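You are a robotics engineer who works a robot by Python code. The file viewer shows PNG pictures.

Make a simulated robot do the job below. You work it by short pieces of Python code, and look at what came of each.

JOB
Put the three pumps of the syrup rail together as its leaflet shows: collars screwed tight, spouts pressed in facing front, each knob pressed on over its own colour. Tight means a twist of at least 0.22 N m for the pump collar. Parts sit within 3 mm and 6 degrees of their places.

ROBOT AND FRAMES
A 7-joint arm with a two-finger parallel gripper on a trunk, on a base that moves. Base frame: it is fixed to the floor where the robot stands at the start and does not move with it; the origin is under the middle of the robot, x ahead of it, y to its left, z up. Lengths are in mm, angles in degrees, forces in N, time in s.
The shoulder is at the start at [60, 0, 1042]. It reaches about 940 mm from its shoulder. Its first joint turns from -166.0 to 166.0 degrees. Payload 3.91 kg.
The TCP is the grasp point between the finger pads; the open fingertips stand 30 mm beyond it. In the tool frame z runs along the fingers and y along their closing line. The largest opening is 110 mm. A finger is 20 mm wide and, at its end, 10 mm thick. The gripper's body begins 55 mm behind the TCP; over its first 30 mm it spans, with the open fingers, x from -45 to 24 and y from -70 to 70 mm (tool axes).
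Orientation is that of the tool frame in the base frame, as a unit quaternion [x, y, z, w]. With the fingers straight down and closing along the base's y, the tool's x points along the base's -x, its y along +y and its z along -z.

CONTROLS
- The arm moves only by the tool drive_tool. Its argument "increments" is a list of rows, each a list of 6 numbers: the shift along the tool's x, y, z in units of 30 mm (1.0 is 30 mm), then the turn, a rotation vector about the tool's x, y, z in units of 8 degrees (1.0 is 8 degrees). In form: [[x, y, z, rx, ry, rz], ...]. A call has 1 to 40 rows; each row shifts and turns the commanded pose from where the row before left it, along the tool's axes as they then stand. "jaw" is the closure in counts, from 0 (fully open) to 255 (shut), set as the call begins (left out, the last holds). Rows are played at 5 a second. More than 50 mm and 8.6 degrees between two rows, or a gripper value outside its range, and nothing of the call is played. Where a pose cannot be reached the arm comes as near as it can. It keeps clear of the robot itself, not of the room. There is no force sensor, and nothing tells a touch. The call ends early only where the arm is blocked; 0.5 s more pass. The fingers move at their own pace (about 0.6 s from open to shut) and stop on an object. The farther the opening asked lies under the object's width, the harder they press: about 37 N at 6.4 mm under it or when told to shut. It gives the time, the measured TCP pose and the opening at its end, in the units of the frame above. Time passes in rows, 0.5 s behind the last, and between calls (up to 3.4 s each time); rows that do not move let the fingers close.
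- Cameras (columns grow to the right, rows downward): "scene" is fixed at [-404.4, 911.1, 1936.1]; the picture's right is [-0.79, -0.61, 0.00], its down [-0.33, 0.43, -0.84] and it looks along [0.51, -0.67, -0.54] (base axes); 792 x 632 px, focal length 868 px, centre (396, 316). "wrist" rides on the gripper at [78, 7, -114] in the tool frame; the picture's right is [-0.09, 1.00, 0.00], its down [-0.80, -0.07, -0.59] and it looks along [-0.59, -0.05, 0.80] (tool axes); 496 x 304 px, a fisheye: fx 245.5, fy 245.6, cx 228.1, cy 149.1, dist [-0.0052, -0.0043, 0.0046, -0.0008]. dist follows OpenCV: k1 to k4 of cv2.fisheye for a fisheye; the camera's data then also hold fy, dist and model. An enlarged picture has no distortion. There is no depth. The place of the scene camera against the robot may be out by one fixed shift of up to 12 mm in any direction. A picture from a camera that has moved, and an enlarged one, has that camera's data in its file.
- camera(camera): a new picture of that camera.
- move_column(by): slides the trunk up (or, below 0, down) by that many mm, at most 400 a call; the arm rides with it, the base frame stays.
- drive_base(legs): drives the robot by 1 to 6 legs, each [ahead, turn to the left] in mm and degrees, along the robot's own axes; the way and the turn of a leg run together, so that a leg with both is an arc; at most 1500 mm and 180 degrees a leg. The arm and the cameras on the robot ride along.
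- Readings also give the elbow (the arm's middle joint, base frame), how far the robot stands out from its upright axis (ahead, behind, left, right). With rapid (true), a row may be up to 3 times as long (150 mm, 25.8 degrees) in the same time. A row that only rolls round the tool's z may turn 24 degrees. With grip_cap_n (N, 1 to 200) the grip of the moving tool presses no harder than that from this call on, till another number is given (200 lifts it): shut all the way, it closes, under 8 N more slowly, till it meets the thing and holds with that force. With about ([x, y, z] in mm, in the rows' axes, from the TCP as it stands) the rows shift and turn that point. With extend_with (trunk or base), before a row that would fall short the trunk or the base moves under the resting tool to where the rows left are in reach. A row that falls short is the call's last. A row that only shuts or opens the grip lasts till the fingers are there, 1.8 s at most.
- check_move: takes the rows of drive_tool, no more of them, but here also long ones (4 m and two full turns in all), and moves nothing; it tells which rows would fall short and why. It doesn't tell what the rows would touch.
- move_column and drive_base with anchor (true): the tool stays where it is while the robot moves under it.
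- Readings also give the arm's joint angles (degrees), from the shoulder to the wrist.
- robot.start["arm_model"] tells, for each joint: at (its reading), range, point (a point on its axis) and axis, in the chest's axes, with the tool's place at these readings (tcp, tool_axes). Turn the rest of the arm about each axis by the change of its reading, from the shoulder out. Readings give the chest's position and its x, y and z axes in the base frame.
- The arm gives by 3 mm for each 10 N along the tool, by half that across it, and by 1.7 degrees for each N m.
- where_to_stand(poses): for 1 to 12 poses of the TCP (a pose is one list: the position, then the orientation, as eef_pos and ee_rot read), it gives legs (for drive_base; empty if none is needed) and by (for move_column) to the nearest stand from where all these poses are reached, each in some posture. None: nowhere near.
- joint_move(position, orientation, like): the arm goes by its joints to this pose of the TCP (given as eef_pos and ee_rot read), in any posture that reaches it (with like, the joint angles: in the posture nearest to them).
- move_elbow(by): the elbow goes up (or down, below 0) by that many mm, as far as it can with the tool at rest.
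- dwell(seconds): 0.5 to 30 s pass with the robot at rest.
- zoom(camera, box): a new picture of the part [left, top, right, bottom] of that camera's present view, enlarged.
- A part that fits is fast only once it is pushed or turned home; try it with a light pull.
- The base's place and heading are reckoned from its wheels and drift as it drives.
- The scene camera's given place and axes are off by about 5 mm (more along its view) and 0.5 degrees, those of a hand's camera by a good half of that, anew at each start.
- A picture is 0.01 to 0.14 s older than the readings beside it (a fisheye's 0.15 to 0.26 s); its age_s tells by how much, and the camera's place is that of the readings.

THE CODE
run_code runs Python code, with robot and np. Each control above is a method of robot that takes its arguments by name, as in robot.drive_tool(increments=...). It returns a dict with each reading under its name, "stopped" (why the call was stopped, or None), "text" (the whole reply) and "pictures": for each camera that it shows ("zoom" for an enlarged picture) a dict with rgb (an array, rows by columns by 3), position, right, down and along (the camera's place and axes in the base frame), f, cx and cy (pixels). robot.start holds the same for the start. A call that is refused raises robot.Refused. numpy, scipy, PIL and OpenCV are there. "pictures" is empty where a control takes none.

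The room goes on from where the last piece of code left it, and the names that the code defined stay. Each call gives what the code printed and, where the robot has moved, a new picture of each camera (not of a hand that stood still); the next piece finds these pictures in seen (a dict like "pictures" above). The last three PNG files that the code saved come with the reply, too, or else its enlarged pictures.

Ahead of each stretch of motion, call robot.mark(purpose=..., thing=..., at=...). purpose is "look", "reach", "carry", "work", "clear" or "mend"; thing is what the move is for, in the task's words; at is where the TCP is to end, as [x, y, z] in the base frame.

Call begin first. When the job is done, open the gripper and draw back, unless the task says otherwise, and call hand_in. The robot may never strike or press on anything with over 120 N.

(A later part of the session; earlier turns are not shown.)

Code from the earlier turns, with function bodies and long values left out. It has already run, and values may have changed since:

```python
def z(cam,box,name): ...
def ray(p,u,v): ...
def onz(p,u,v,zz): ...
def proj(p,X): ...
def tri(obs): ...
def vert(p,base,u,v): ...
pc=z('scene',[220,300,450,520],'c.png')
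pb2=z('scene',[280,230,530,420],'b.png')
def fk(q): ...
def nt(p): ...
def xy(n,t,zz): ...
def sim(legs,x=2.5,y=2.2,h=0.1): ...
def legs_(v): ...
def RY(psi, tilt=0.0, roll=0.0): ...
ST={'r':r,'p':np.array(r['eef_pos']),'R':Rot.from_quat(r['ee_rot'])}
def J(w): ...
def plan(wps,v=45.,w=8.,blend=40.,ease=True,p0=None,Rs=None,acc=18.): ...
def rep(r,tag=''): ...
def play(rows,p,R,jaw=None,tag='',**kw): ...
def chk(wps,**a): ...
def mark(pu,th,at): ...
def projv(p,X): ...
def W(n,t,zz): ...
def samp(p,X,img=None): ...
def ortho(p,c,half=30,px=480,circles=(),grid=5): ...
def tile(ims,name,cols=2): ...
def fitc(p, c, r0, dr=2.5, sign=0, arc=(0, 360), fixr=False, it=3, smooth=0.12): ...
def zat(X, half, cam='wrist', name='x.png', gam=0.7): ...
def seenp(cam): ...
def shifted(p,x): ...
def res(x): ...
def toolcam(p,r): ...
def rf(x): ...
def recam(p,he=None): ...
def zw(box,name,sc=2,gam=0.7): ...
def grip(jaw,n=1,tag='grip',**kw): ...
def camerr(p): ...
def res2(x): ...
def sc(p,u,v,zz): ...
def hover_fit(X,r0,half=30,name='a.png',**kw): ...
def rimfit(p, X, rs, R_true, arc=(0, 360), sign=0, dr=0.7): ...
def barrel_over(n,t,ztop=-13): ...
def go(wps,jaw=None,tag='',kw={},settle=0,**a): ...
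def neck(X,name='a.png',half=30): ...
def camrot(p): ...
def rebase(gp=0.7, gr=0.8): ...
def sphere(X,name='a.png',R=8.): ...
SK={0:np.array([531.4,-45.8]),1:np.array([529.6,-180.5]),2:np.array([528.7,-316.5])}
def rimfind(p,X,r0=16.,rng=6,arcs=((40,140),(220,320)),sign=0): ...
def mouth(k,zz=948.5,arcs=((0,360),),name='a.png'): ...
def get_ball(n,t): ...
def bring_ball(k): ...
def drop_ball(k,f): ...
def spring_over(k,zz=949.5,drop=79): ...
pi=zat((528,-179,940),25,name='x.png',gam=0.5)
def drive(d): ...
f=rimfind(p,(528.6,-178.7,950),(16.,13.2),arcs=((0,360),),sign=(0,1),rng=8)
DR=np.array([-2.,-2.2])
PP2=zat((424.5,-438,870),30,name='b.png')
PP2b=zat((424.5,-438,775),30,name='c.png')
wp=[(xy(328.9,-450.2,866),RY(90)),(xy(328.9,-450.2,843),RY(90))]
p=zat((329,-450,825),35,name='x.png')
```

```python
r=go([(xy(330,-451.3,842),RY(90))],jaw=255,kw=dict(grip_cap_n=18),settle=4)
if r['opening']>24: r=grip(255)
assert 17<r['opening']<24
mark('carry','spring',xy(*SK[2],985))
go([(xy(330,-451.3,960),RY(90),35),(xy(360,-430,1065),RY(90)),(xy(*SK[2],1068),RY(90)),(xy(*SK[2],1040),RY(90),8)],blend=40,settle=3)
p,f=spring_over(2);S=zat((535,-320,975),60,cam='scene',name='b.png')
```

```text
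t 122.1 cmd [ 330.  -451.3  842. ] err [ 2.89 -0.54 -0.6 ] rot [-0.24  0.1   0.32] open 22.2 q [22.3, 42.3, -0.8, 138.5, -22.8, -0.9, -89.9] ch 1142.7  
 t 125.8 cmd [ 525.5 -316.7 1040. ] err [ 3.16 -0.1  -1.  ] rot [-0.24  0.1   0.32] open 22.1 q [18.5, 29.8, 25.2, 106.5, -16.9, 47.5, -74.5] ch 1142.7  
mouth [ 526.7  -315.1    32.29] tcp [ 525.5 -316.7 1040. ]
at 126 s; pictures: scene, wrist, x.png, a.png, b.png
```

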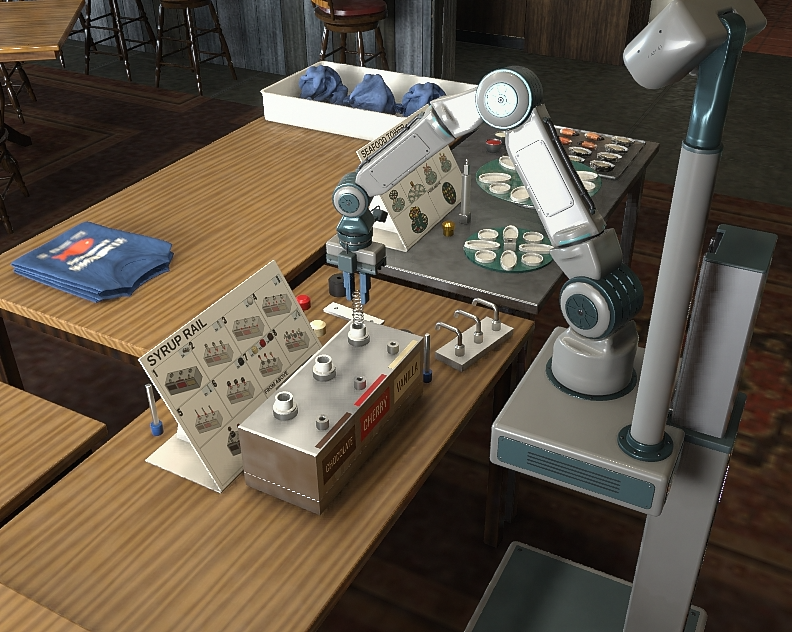

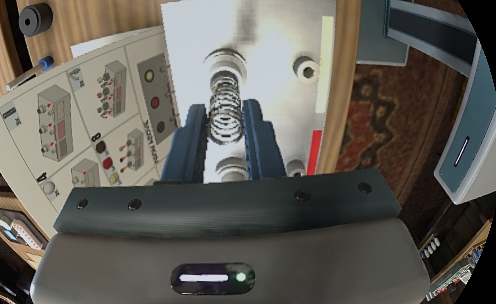

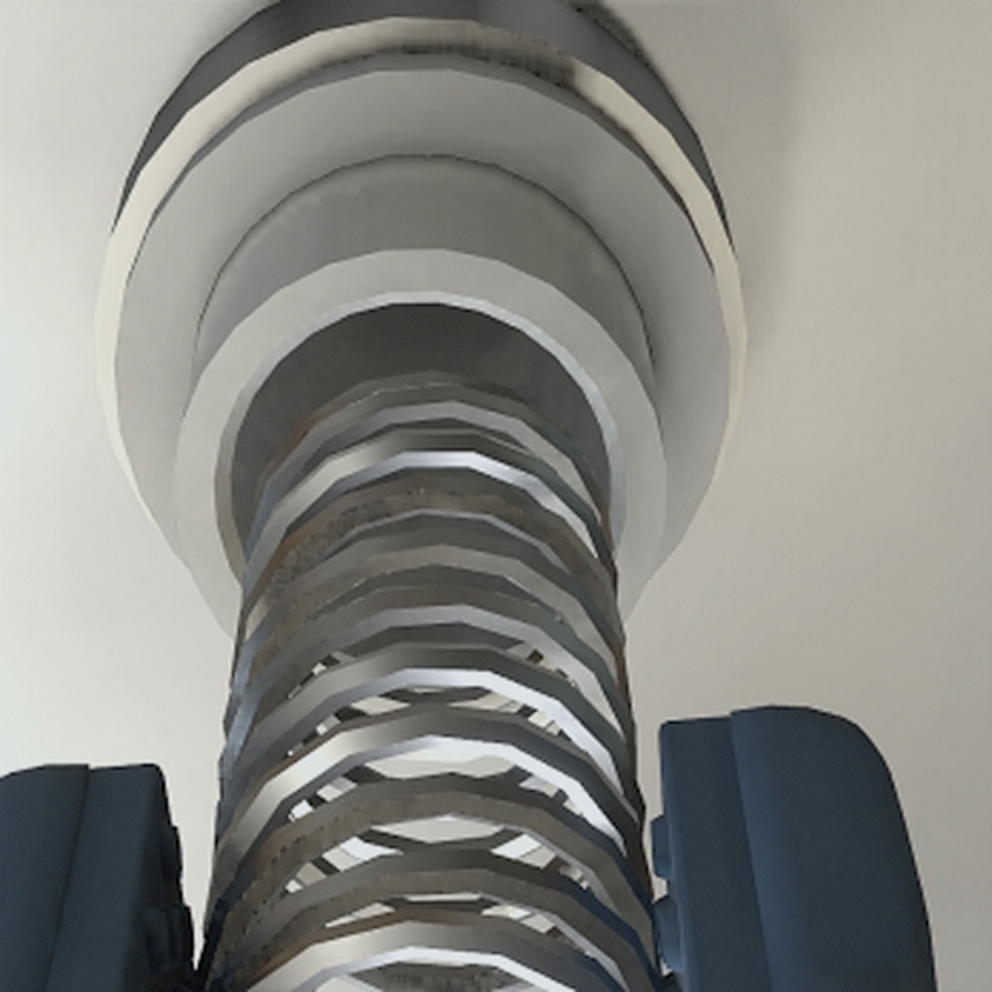

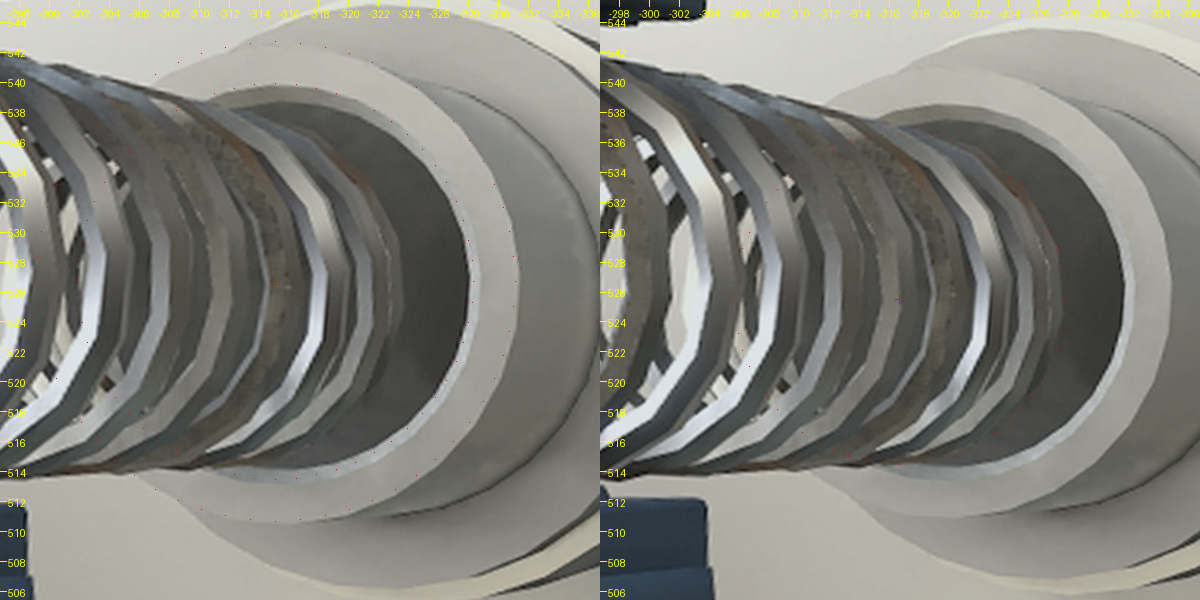

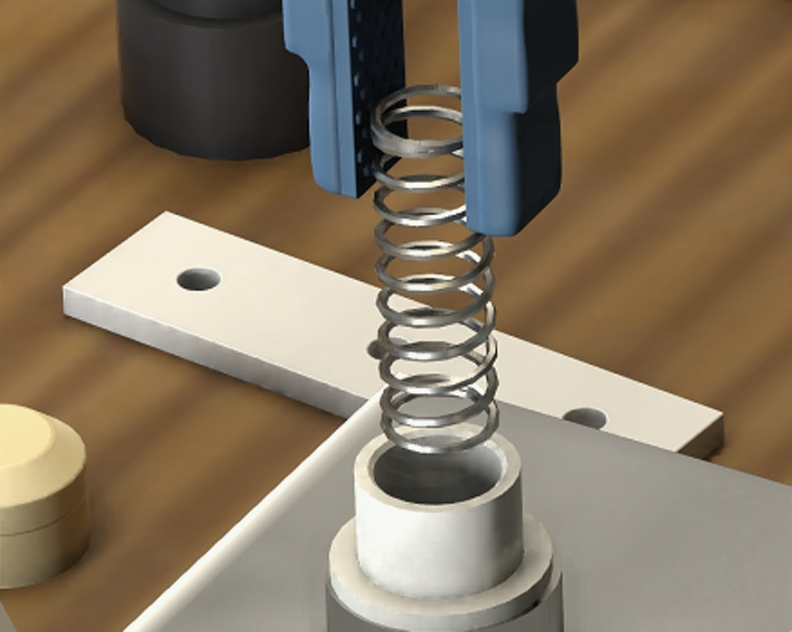

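```python
o,d=ray(pi,440,335);o_=nt(o);d_=nt(d);print('spring top s1',o_+d_*((-178.7+10.5-o_[1])/d_[1]))
for zz in(883,885,887): print(nt(onz(PP2,391,648,zz)))
for zz in(782,784,786): print(fitc(PP2b,nt(onz(PP2b,420,592,zz)),11.6,dr=1.2,sign=0,arc=(130,400)))
go([(xy(526.7,-315.6,1036),RY(90),6),(xy(526.7,-315.6,1022),RY(90),8),(xy(526.7,-315.4,984),RY(90),16)],blend=1)
mark('clear','spring',xy(526.7,-315.4,1020))
r=grip(J(34),n=3,grip_cap_n=200)
p,f=mouth(2,949.5,name='b.png');SK[2]=f[:2].copy()
mark('reach','plunger',xy(423,-436,880))
go([(xy(526.7,-315.4,1012),RY(90)),(xy(423,-436,1005),RY(90)),(xy(423,-436,930),RY(90),25)],blend=30,settle=3)
p=zat((423,-436,835),60,name='c.png');q=zat((423,-436,885),20,name='x.png');q2=zat((423,-436,780),22,name='x.png')
tile([ortho(q,(423,-436,885),half=16,px=500,grid=2),ortho(q2,(423,-436,784),half=16,px=500,grid=2),ortho(q2,(423,-436,761),half=16,px=500,grid=2)],'a.png',cols=3)
```

```text
spring top s1 [ 528.24 -168.2   882.41]
[ 424.77 -432.66  883.  ]
[ 422.91 -434.46  885.  ]
[ 421.05 -436.26  887.  ]
[ 424.34 -433.76   11.93    0.83]
[ 423.38 -434.69   11.81    0.83]
[ 422.42 -435.61   11.7     0.84]
 t 127.5 cmd [ 526.7 -315.4  984. ] err [ 2.21 -0.53 -2.5 ] rot [-0.24  0.1   0.16] open 21.9 q [16.2, 35.4, 22.4, 108.0, -20.2, 40.5, -71.7] ch 1142.7  
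grip t 128.5 cmd [ 526.7 -315.4  984. ] err [ 2.52 -0.48 -2.4 ] rot [-0.24  0.1   0.16] open 34.0 q [16.2, 35.4, 22.5, 107.9, -20.2, 40.6, -71.7] ch 1142.7  
mouth [ 526.7  -314.7    28.65] minus tcp [-0.   0.7]
 t 131.0 cmd [ 423. -436.  930.] err [2.05 0.47 0.9 ] rot [-0.24  0.1   0.32] open 34.0 q [30.6, 32.9, 17.3, 126.2, -23.8, 24.0, -83.7] ch 1142.6
at 131 s; pictures: scene, wrist, c.png, x.png, a.png
```

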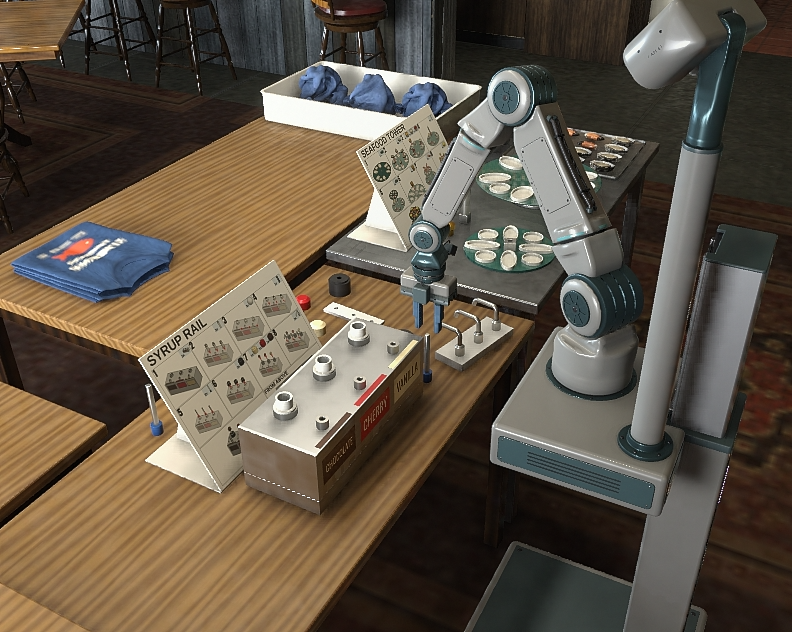

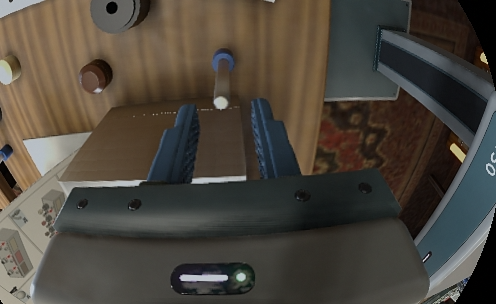

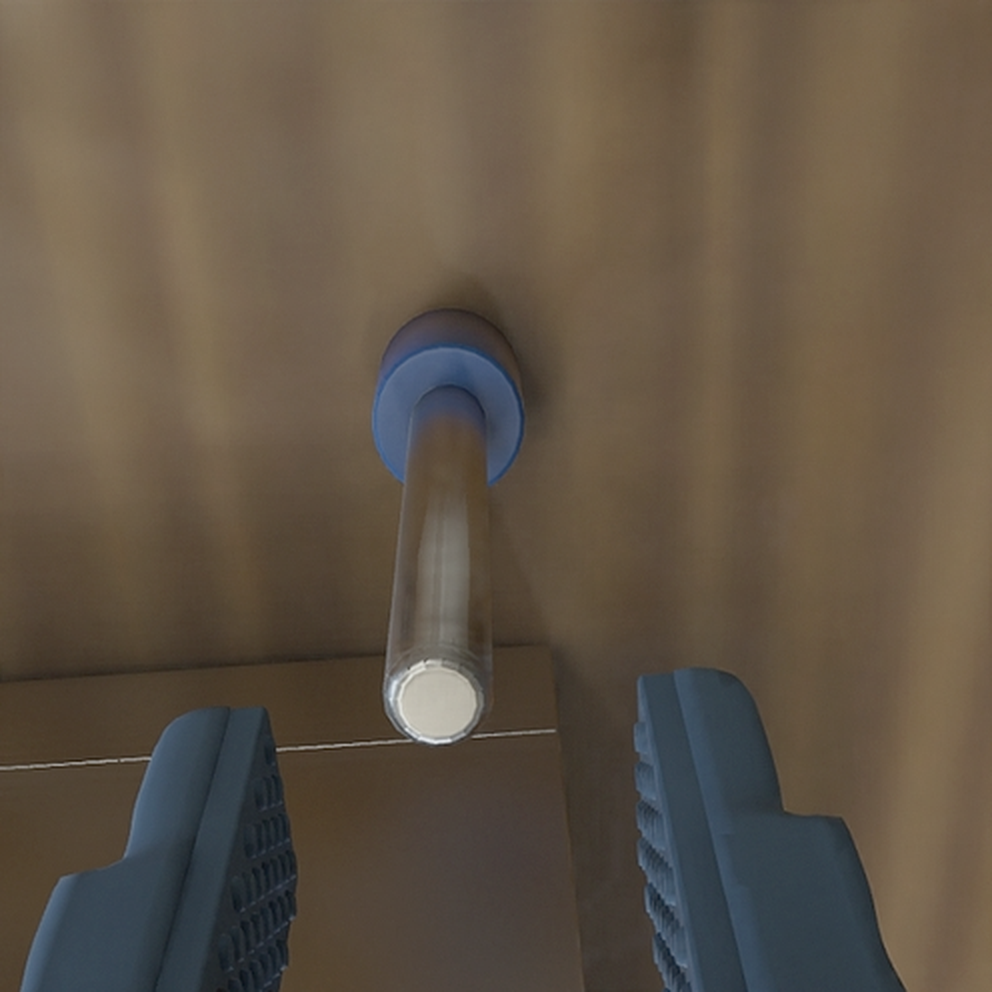

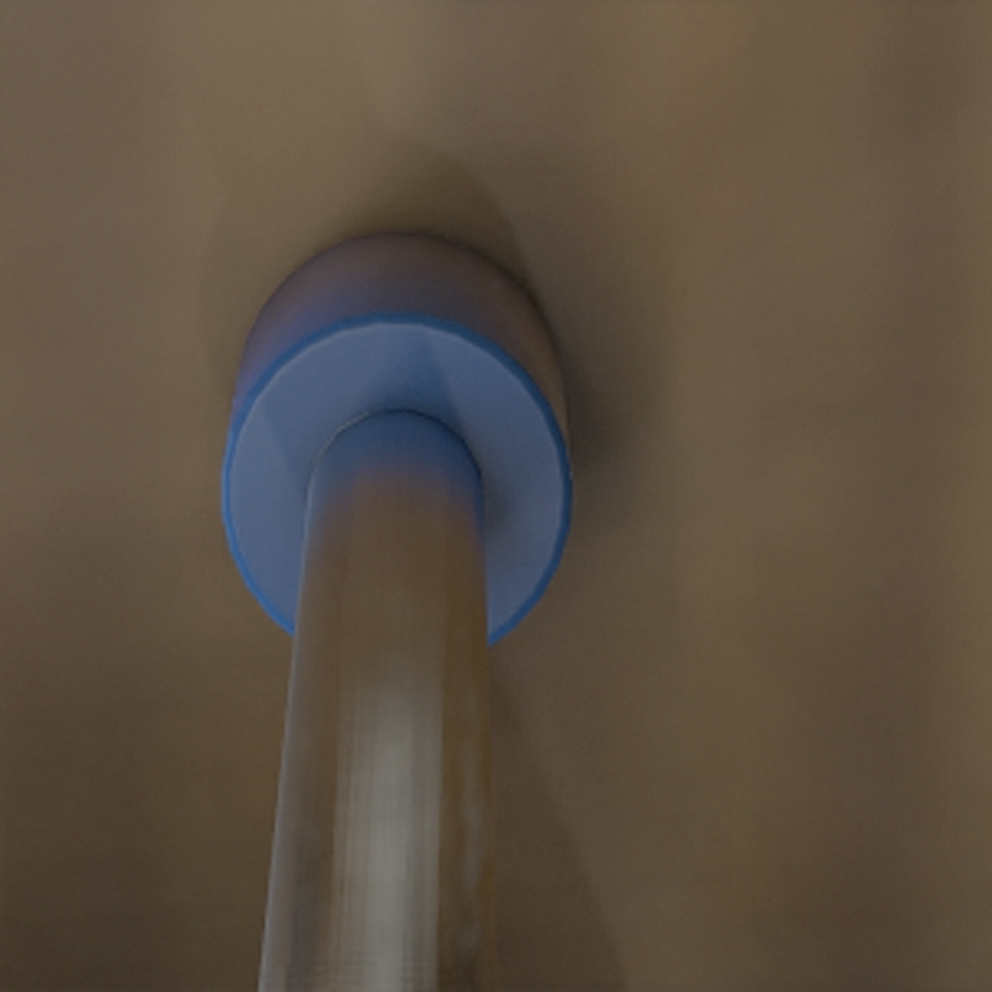

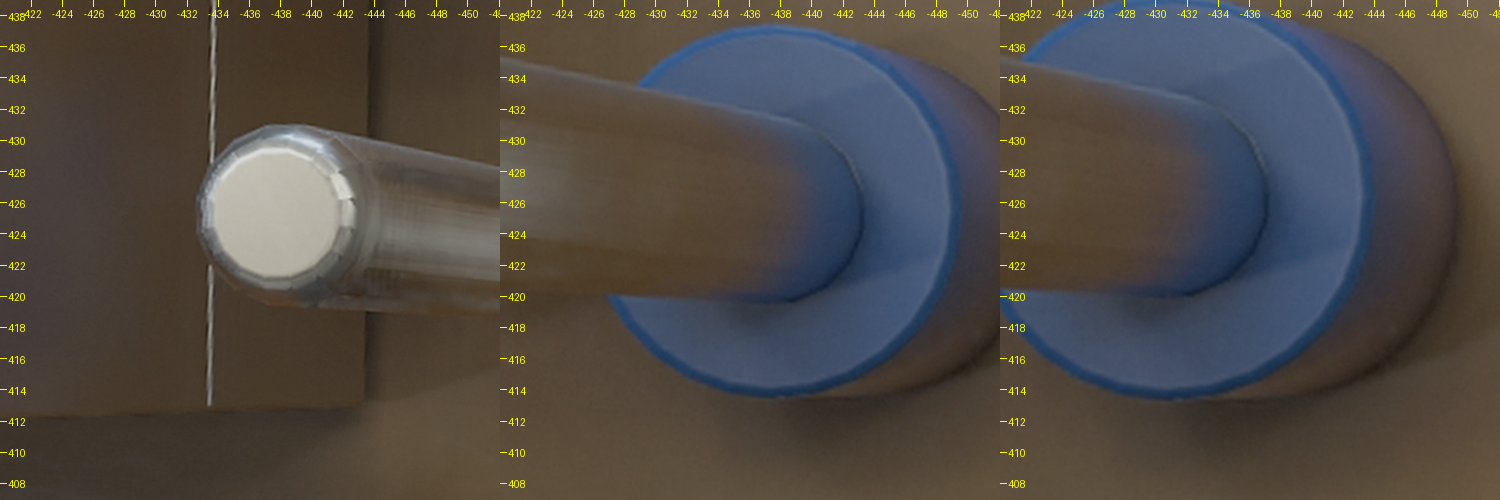

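```python
go([(xy(425.4,-437.6,916),RY(90)),(xy(425.4,-437.6,883),RY(90))],v=18,blend=6,jaw=J(28))
r=grip(255,n=2);assert 8<r['opening']<13.5
mark('carry','plunger',xy(*SK[2],1008))
go([(xy(425.4,-439,1040),RY(90),40),(xy(450,-420,1105),RY(90)),(xy(*SK[2],1108),RY(90)),(xy(*SK[2],1081),RY(90),8)],blend=30,settle=3)
def plunger_over(k,zz=949.5,drop=123):
    c=nt(ST['p']);X=(SK[k][0],SK[k][1],zz);p=zat((X[0],X[1],zz+15),32,name='x.png');f=rimfind(p,X,(16.,13.2),arcs=((170,370),),sign=(0,1))
    zb=c[2]-drop;q=dict(p);rgb=p['rgb'].astype(float);q['rgb']=np.repeat((128+rgb[...,2]-rgb[...,0])[...,None],3,2)
    g=rimfind(p,(c[0],c[1],zb+24),(11.9,),rng=4,arcs=((200,340),),sign=(0,));h=rimfind(q,(c[0],c[1],zb+1),(11.9,),rng=4,arcs=((200,340),),sign=(-1,))
    tile([ortho(p,X,half=20,px=500,circles=[(f[0],f[1],16),(f[0],f[1],13.2)],grid=2),ortho(p,(X[0],X[1],zb+1),half=20,px=500,circles=[(h[0],h[1],11.9)],grid=2),ortho(p,(X[0],X[1],zb+24),half=20,px=500,circles=[(g[0],g[1],11.9)],grid=2)],'a.png',cols=3);print('mouth',f,'piston bottom',h,'piston top',g,'tcp',c);return p,f,h,g
p,f,h,g=plunger_over(2);S=zat((535,-320,975),50,cam='scene',name='b.png')
```

```text
t 132.3 cmd [ 425.4 -437.6  883. ] err [1.55 1.35 0.  ] rot [-0.24  0.1   0.32] open 28.0 q [26.6, 39.8, 12.4, 124.8, -27.3, 17.9, -80.7] ch 1142.7  
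grip t 133.1 cmd [ 425.4 -437.6  883. ] err [ 2.33  1.12 -2.5 ] rot [-0.24  0.1   0.32] open 10.8 q [26.6, 39.9, 12.4, 124.8, -27.3, 17.9, -80.6] ch 1142.6  
 t 136.4 cmd [ 526.7 -314.7 1081. ] err [4.37 1.35 0.4 ] rot [-0.24  0.1   0.16] open 10.8 q [20.3, 26.8, 27.9, 103.7, -15.5, 53.3, -75.4] ch 1142.6  
mouth [ 525.7  -315.3    31.87] piston bottom [ 526.3  -313.5     6.96] piston top [ 526.5  -312.9    19.07] tcp [ 526.7 -314.7 1081. ]
at 136 s; pictures: scene, wrist, x.png, a.png, b.png
```

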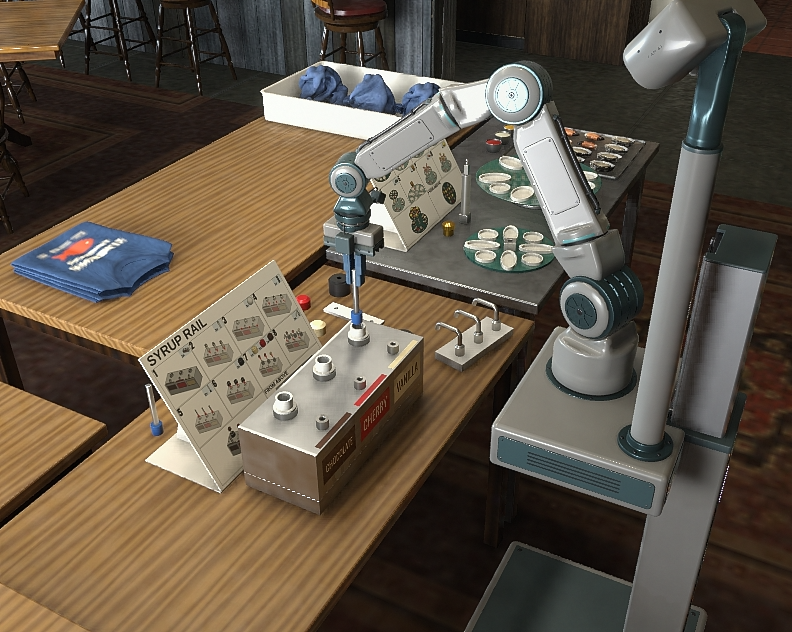

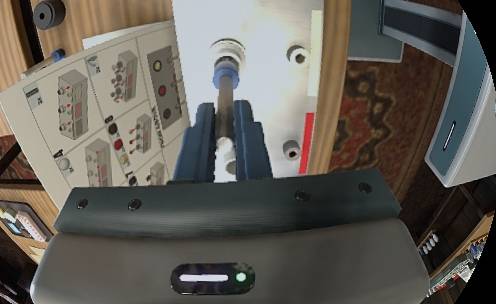

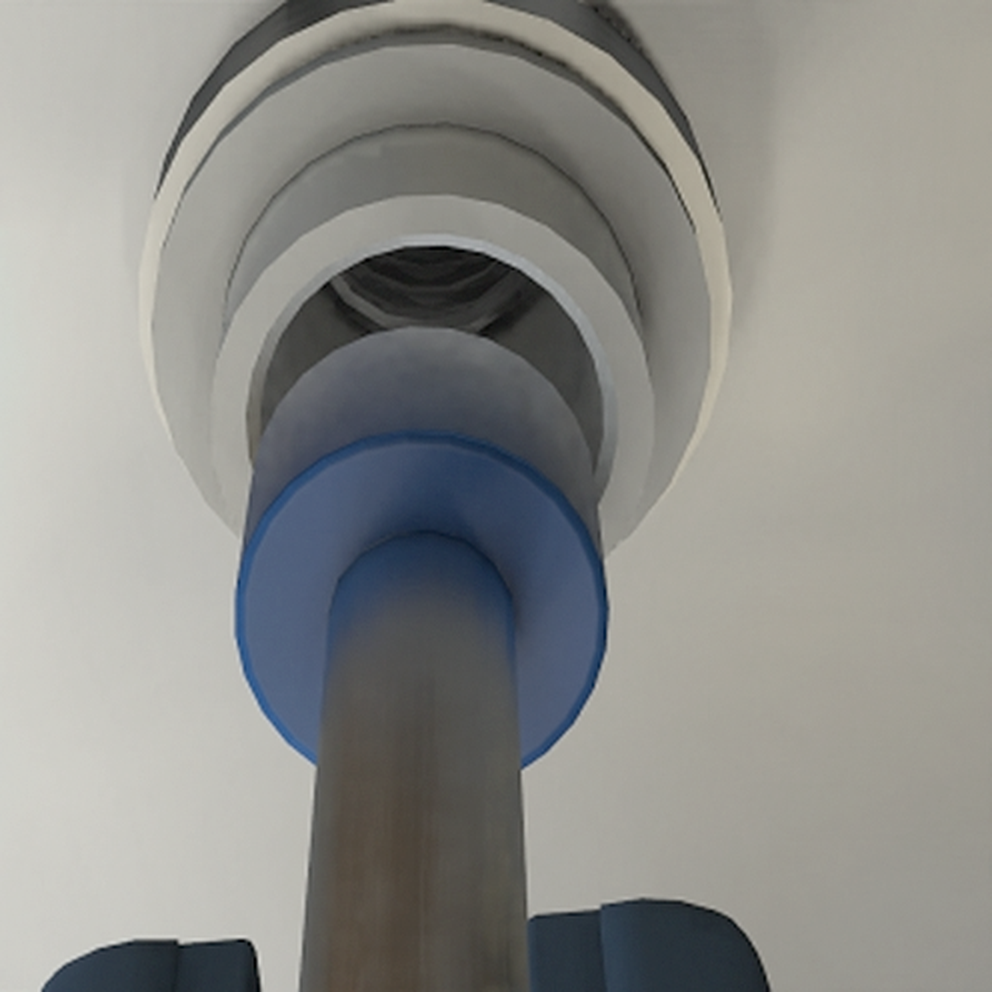

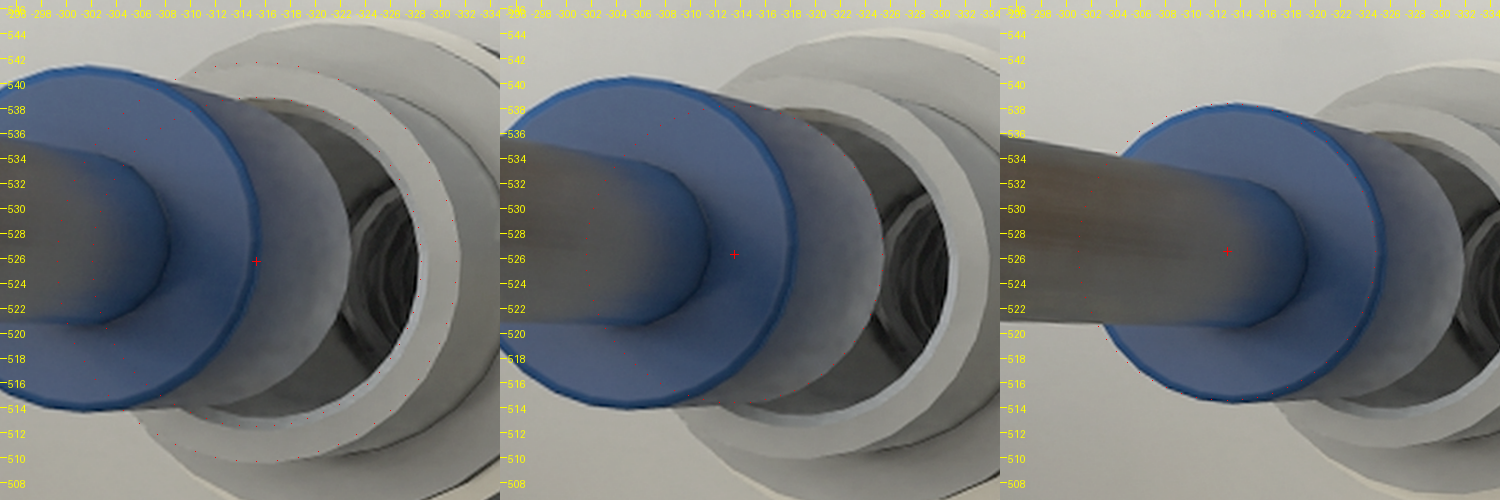

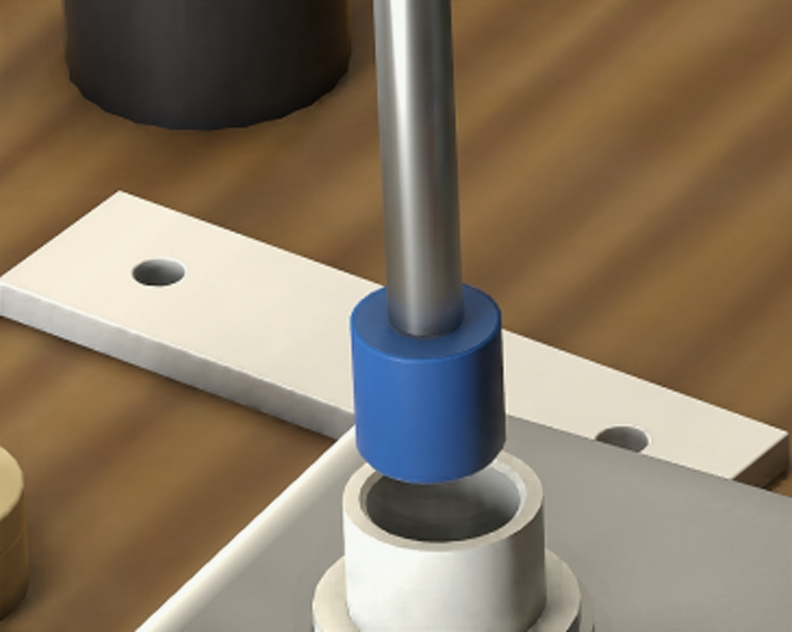

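```python
go([(xy(526.1,-316.3,1074),RY(90),5)],settle=2)
p,f,h,g=plunger_over(2);S=zat((535,-320,965),40,cam='scene',name='b.png')
```

```text
t 137.3 cmd [ 526.1 -316.3 1074. ] err [4.73 0.35 0.1 ] rot [-0.24  0.1   0.32] open 10.8 q [20.4, 27.2, 27.6, 104.4, -15.7, 52.3, -75.4] ch 1142.6  
mouth [ 526.1 -314.9   30.6] piston bottom [ 525.5  -317.5     6.15] piston top [ 525.9  -314.7    18.67] tcp [ 526.1 -316.3 1074. ]
at 137 s; pictures: scene, wrist, x.png, a.png, b.png
```

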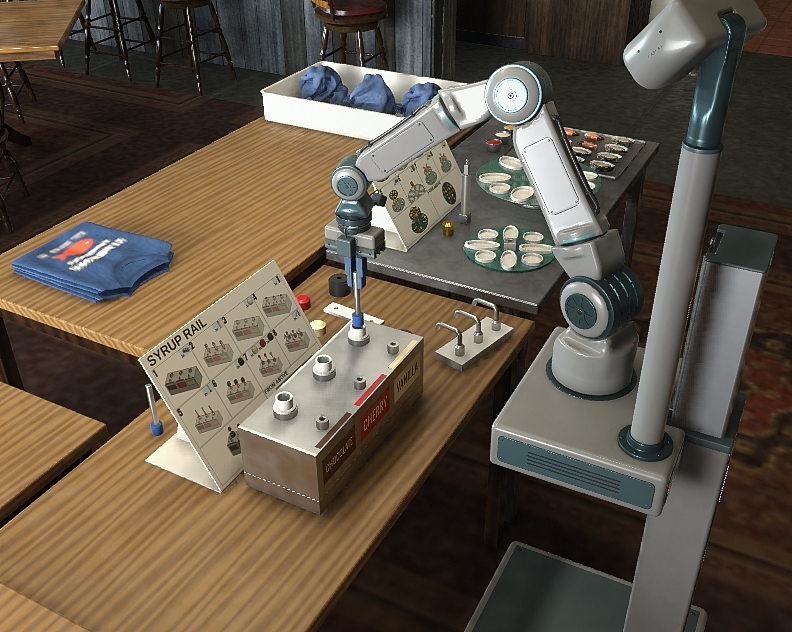

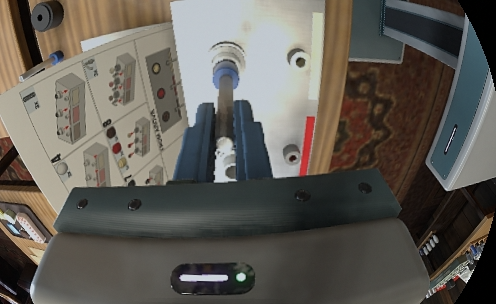

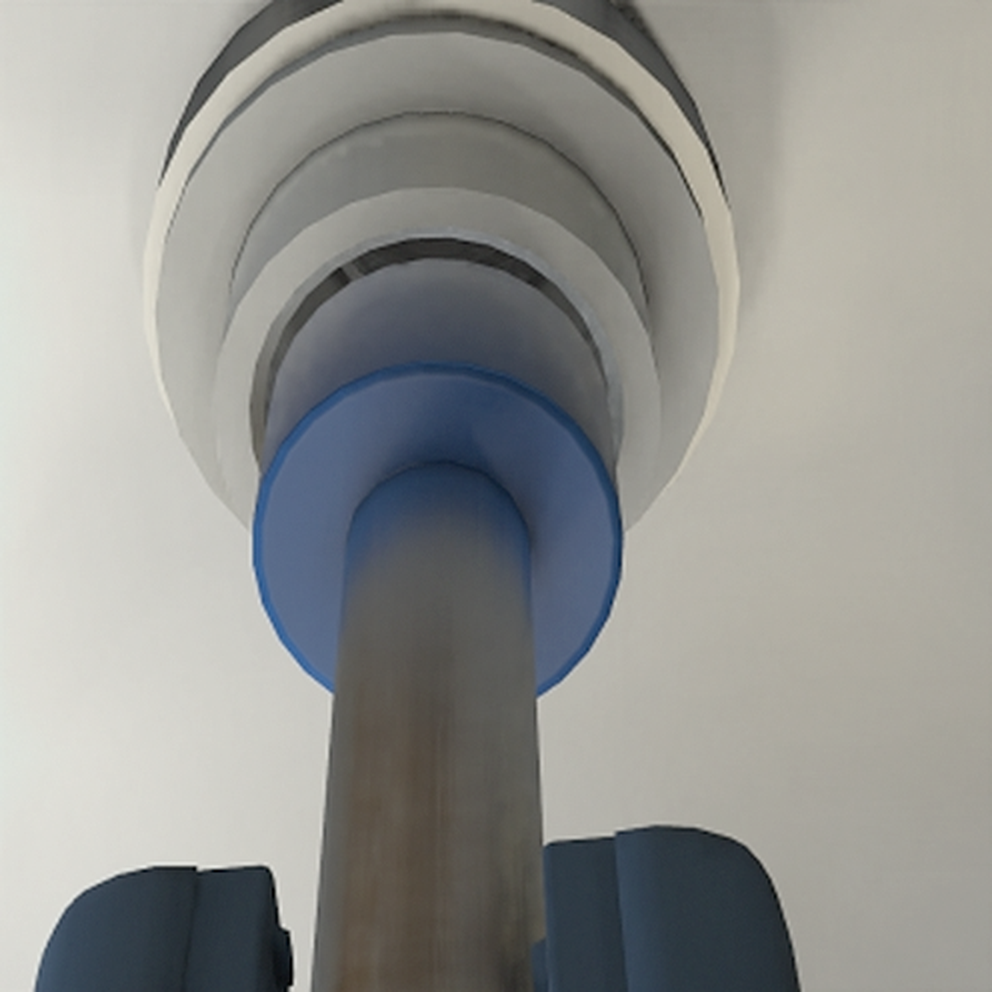

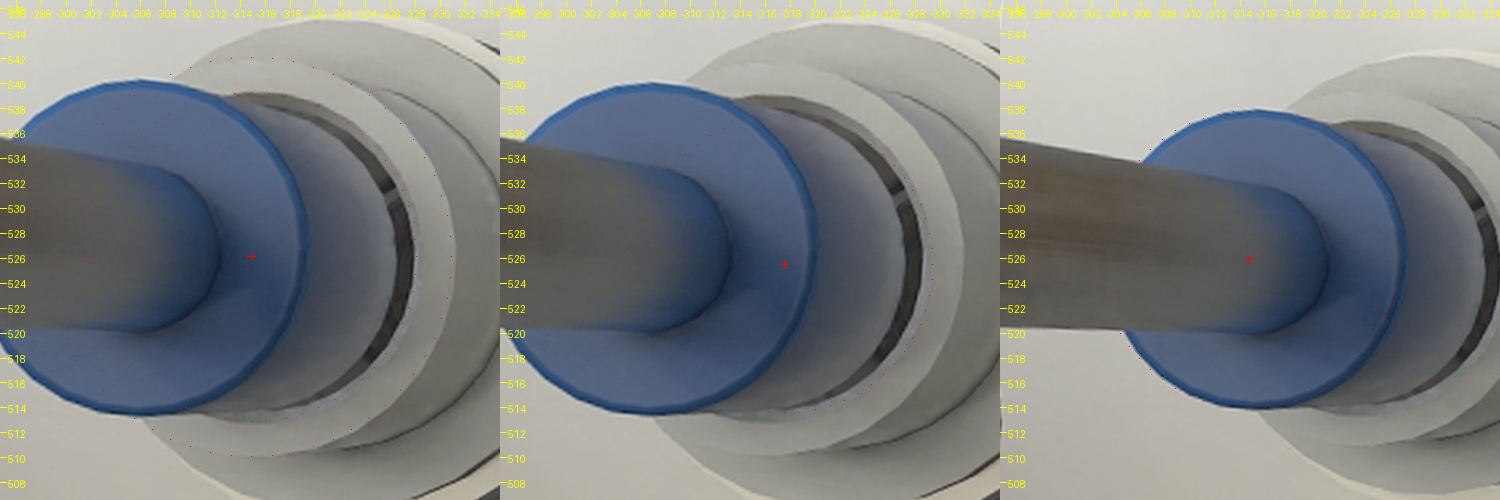

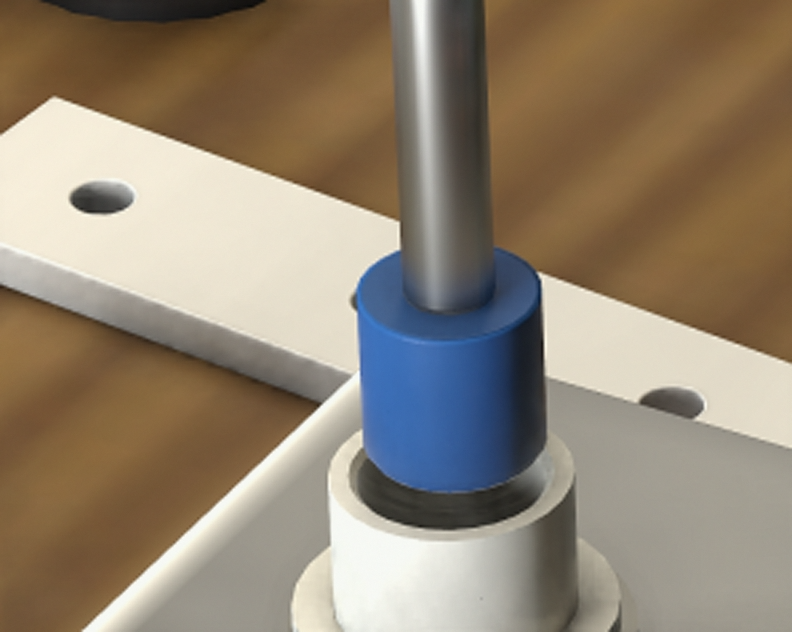

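```python
go([(xy(526.3,-316.2,1058),RY(90),6),(xy(526.4,-315.6,1015),RY(90),16),(xy(526.4,-315.5,1006),RY(90),6)],blend=1)
S1_=zat((535,-320,985),50,cam='scene',name='c.png')
mark('clear','plunger',xy(526.4,-315.5,1060))
r=grip(J(30),n=3)
S=zat((535,-320,985),50,cam='scene',name='b.png');q=zat((526.5,-315,985),45,name='a.png')
```

```text
t 139.2 cmd [ 526.4 -315.5 1006. ] err [3.28 1.77 1.2 ] rot [-0.31  0.19  0.32] open 10.8 q [17.8, 33.2, 24.7, 107.3, -19.7, 43.8, -72.0] ch 1142.7  
grip t 140.2 cmd [ 526.4 -315.5 1006. ] err [ 5.04  1.38 -2.2 ] rot [-0.31  0.19  0.32] open 30.0 q [17.7, 33.4, 24.6, 107.5, -19.8, 43.4, -71.9] ch 1142.6
at 140 s; pictures: scene, wrist, c.png, b.png, a.png
```

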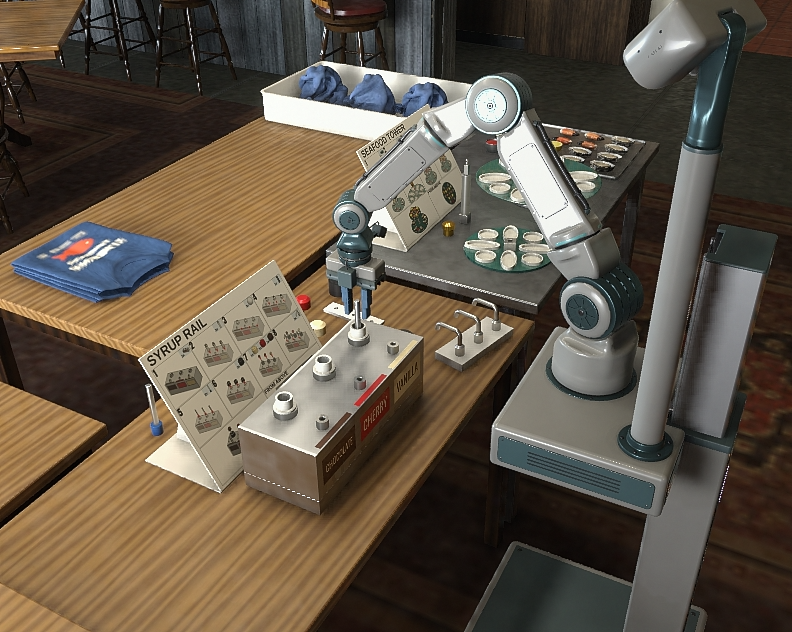

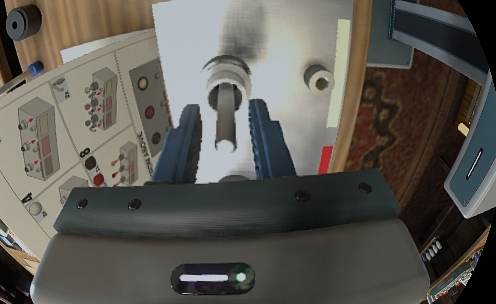

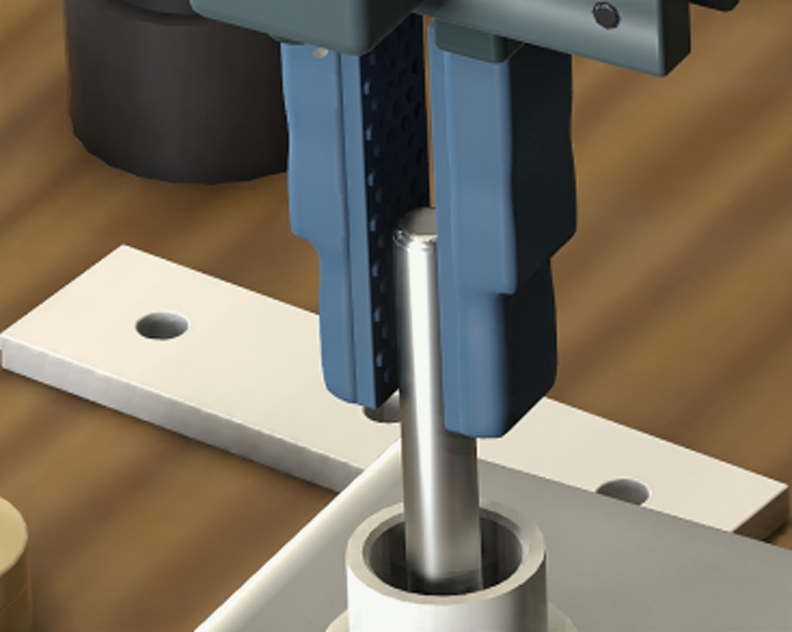

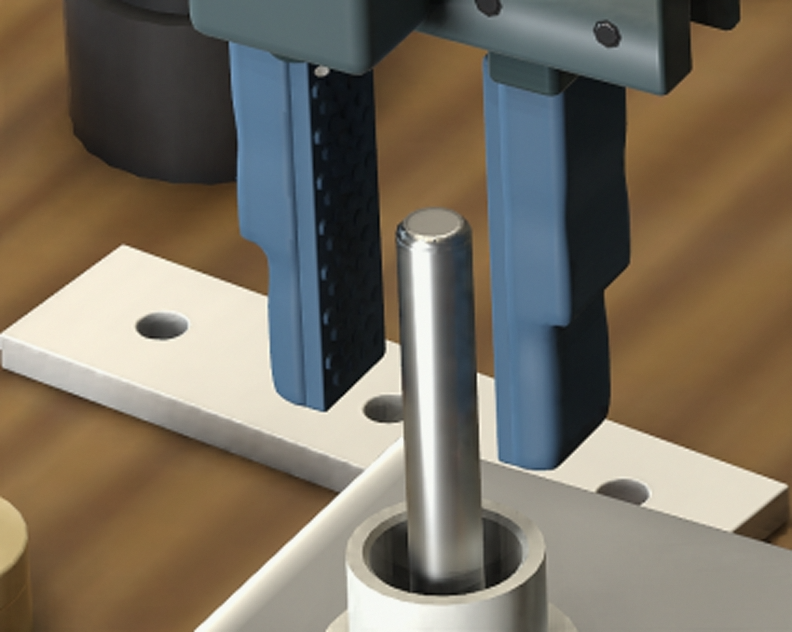

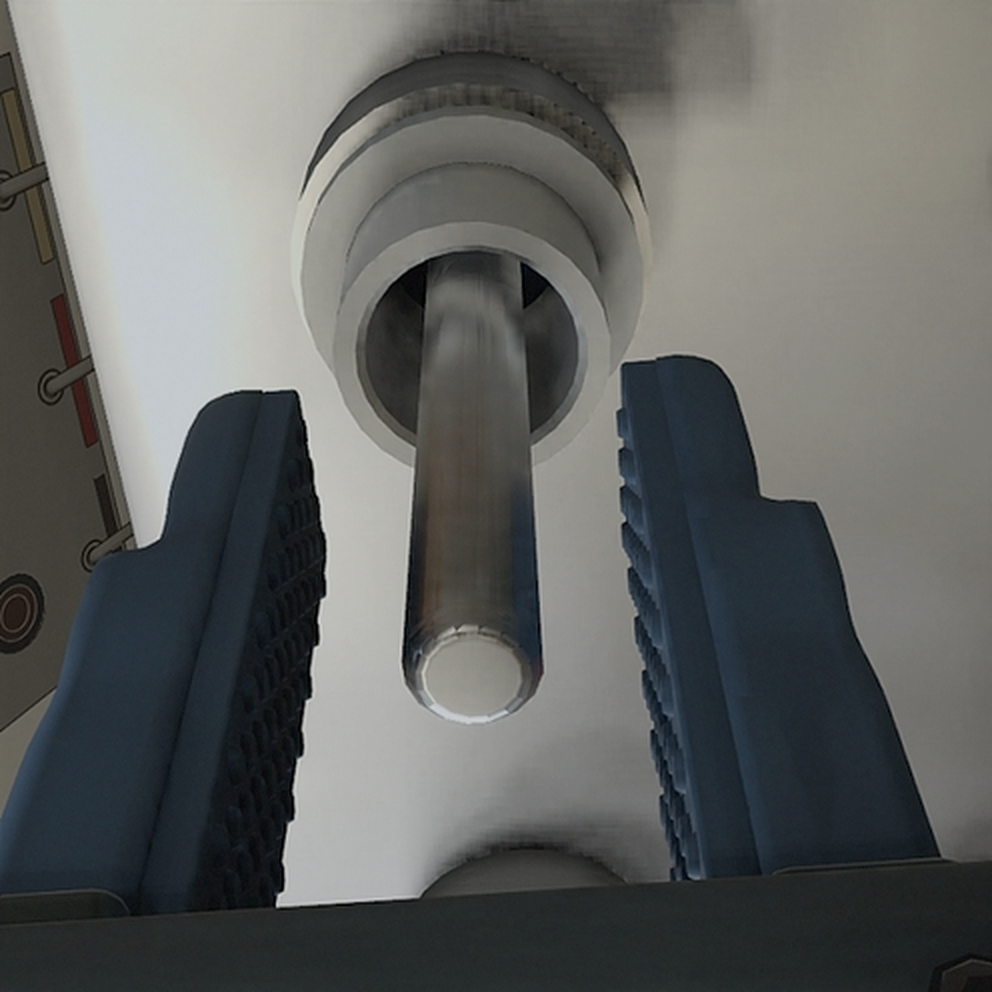

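```python
go([(xy(526.4,-315.5,1100),RY(90))])
mark('reach','plunger',xy(863,-345,883))
r=drive(165)
pz=zat((529,-316,949),40,name='x.png');f=rimfind(pz,(527,-315,949.5),(16.,13.2),arcs=((0,360),),sign=(0,1),rng=10);print(f)
tile([ortho(pz,(527,-315,949.5),half=26,px=600,circles=[(f[0],f[1],16),(f[0],f[1],13.2)])],'a.png')
```

```text
t 141.5 cmd [ 526.4 -315.5 1100. ] err [3.66 1.   0.6 ] rot [-0.32  0.03  0.32] open 30.0 q [20.7, 25.0, 28.3, 102.6, -14.3, 55.9, -76.4] ch 1142.6  
[165.9    1.95   0.  ] [0.   0.   0.03] [198.9, -301.8, 10.0]
 t 143.2 cmd [ 692.29 -313.22 1100.  ] err [2.06 0.13 0.5 ] rot [-0.31  0.19  0.28] open 30.0 q [20.7, 25.1, 28.2, 102.6, -14.3, 55.9, -76.4] ch 1141.2  
[ 527.4  -315.2    29.56]
at 143 s; pictures: scene, wrist, x.png, a.png
```

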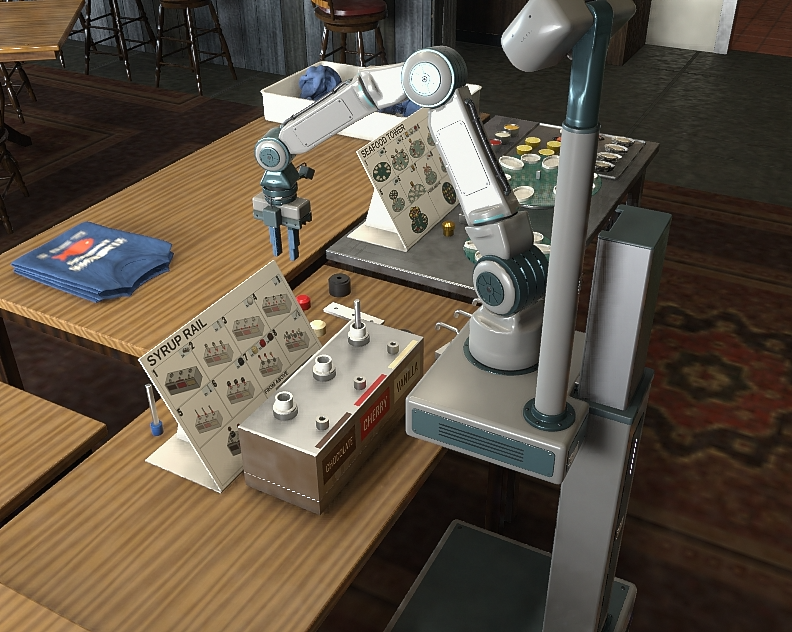

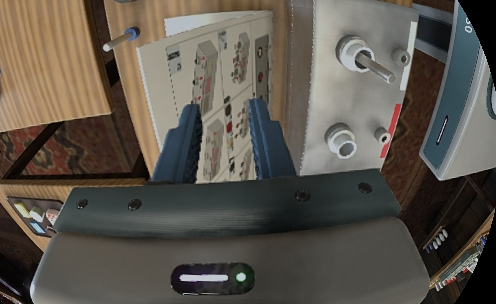

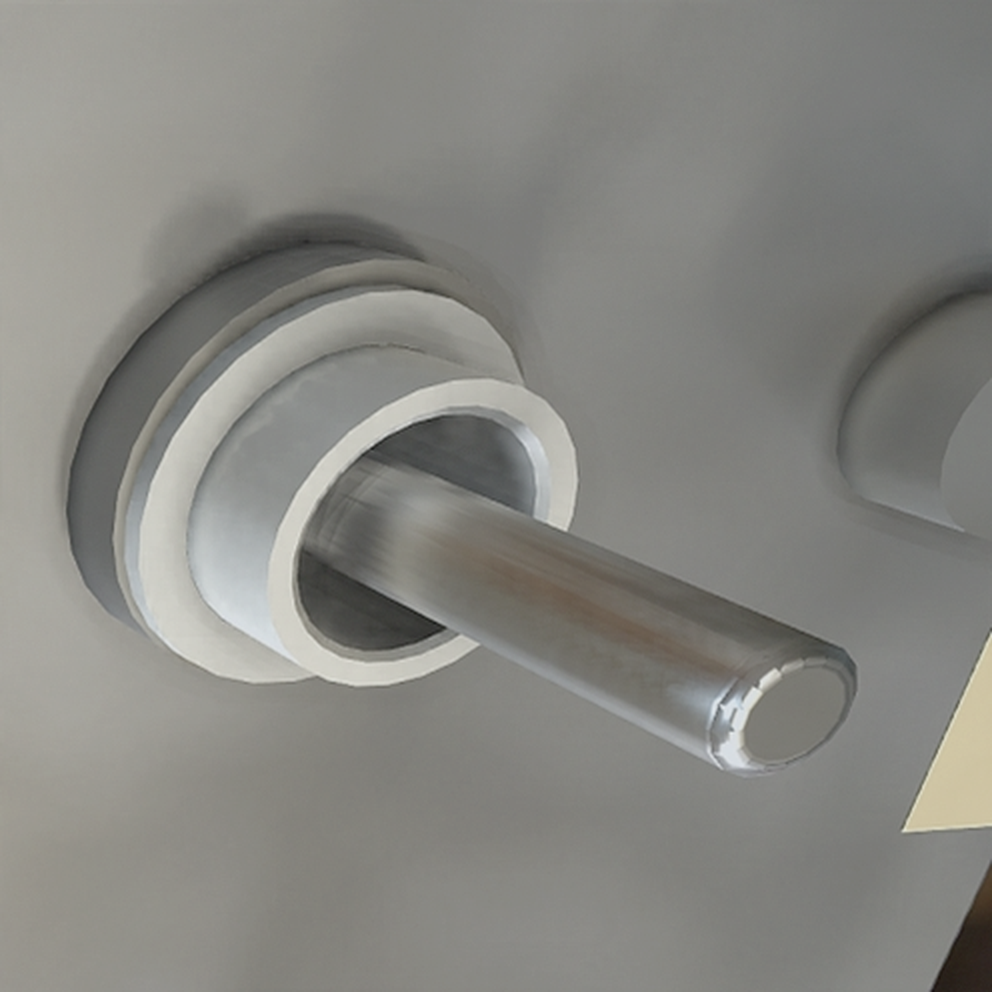

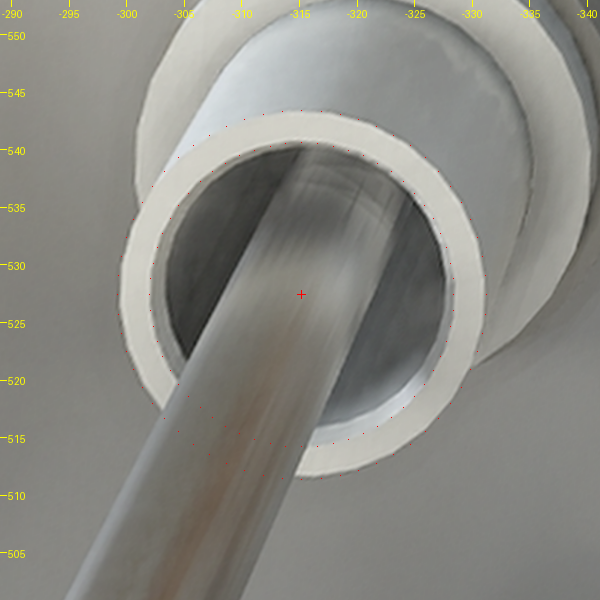

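```python
SK={0:np.array([531.0,-45.9]),1:np.array([528.6,-178.9]),2:np.array([527.5,-315.])}
print('rod top',nt(onz(pz,795,714,1011)))
go([(xy(863,-345.5,1100),RY(90)),(xy(863,-345.5,932),RY(90),35)],blend=45,settle=3)
def plunger_find(n,t):
    q=zat((n,t,885),20,name='x.png');q2=zat((n,t,780),22,name='x.png')
    a=rimfind(q,(n,t,885),(4.15,),rng=7,arcs=((0,360),),sign=(-1,));b=rimfind(q2,(a[0],a[1],784),(11.9,),rng=4,arcs=((0,360),),sign=(0,))
    a=fitc(q,(a[0],a[1],885),4.15,dr=.4,sign=0)
    tile([ortho(q,(n,t,885),half=16,px=500,grid=2,circles=[a[:3]]),ortho(q2,(n,t,784),half=16,px=500,grid=2,circles=[(b[0],b[1],11.9)])],'a.png');print('top',a,'piston',b);return a,b
a,b=plunger_find(863,-345.5);PC3=zat((855,-432,800),40,name='x.png')
```

```text
rod top [ 527.19 -314.74 1011.  ]
 t 145.9 cmd [ 863.  -345.5  932. ] err [ 3.09 -1.    0.2 ] rot [-0.31  0.19  0.32] open 30.0 q [12.5, 61.7, 21.1, 63.7, -22.2, 58.4, -79.8] ch 1141.2  
top [ 861.59 -341.9     4.42    0.67] piston [ 862.2  -341.9    11.83]
at 146 s; pictures: scene, wrist, a.png, x.png
```

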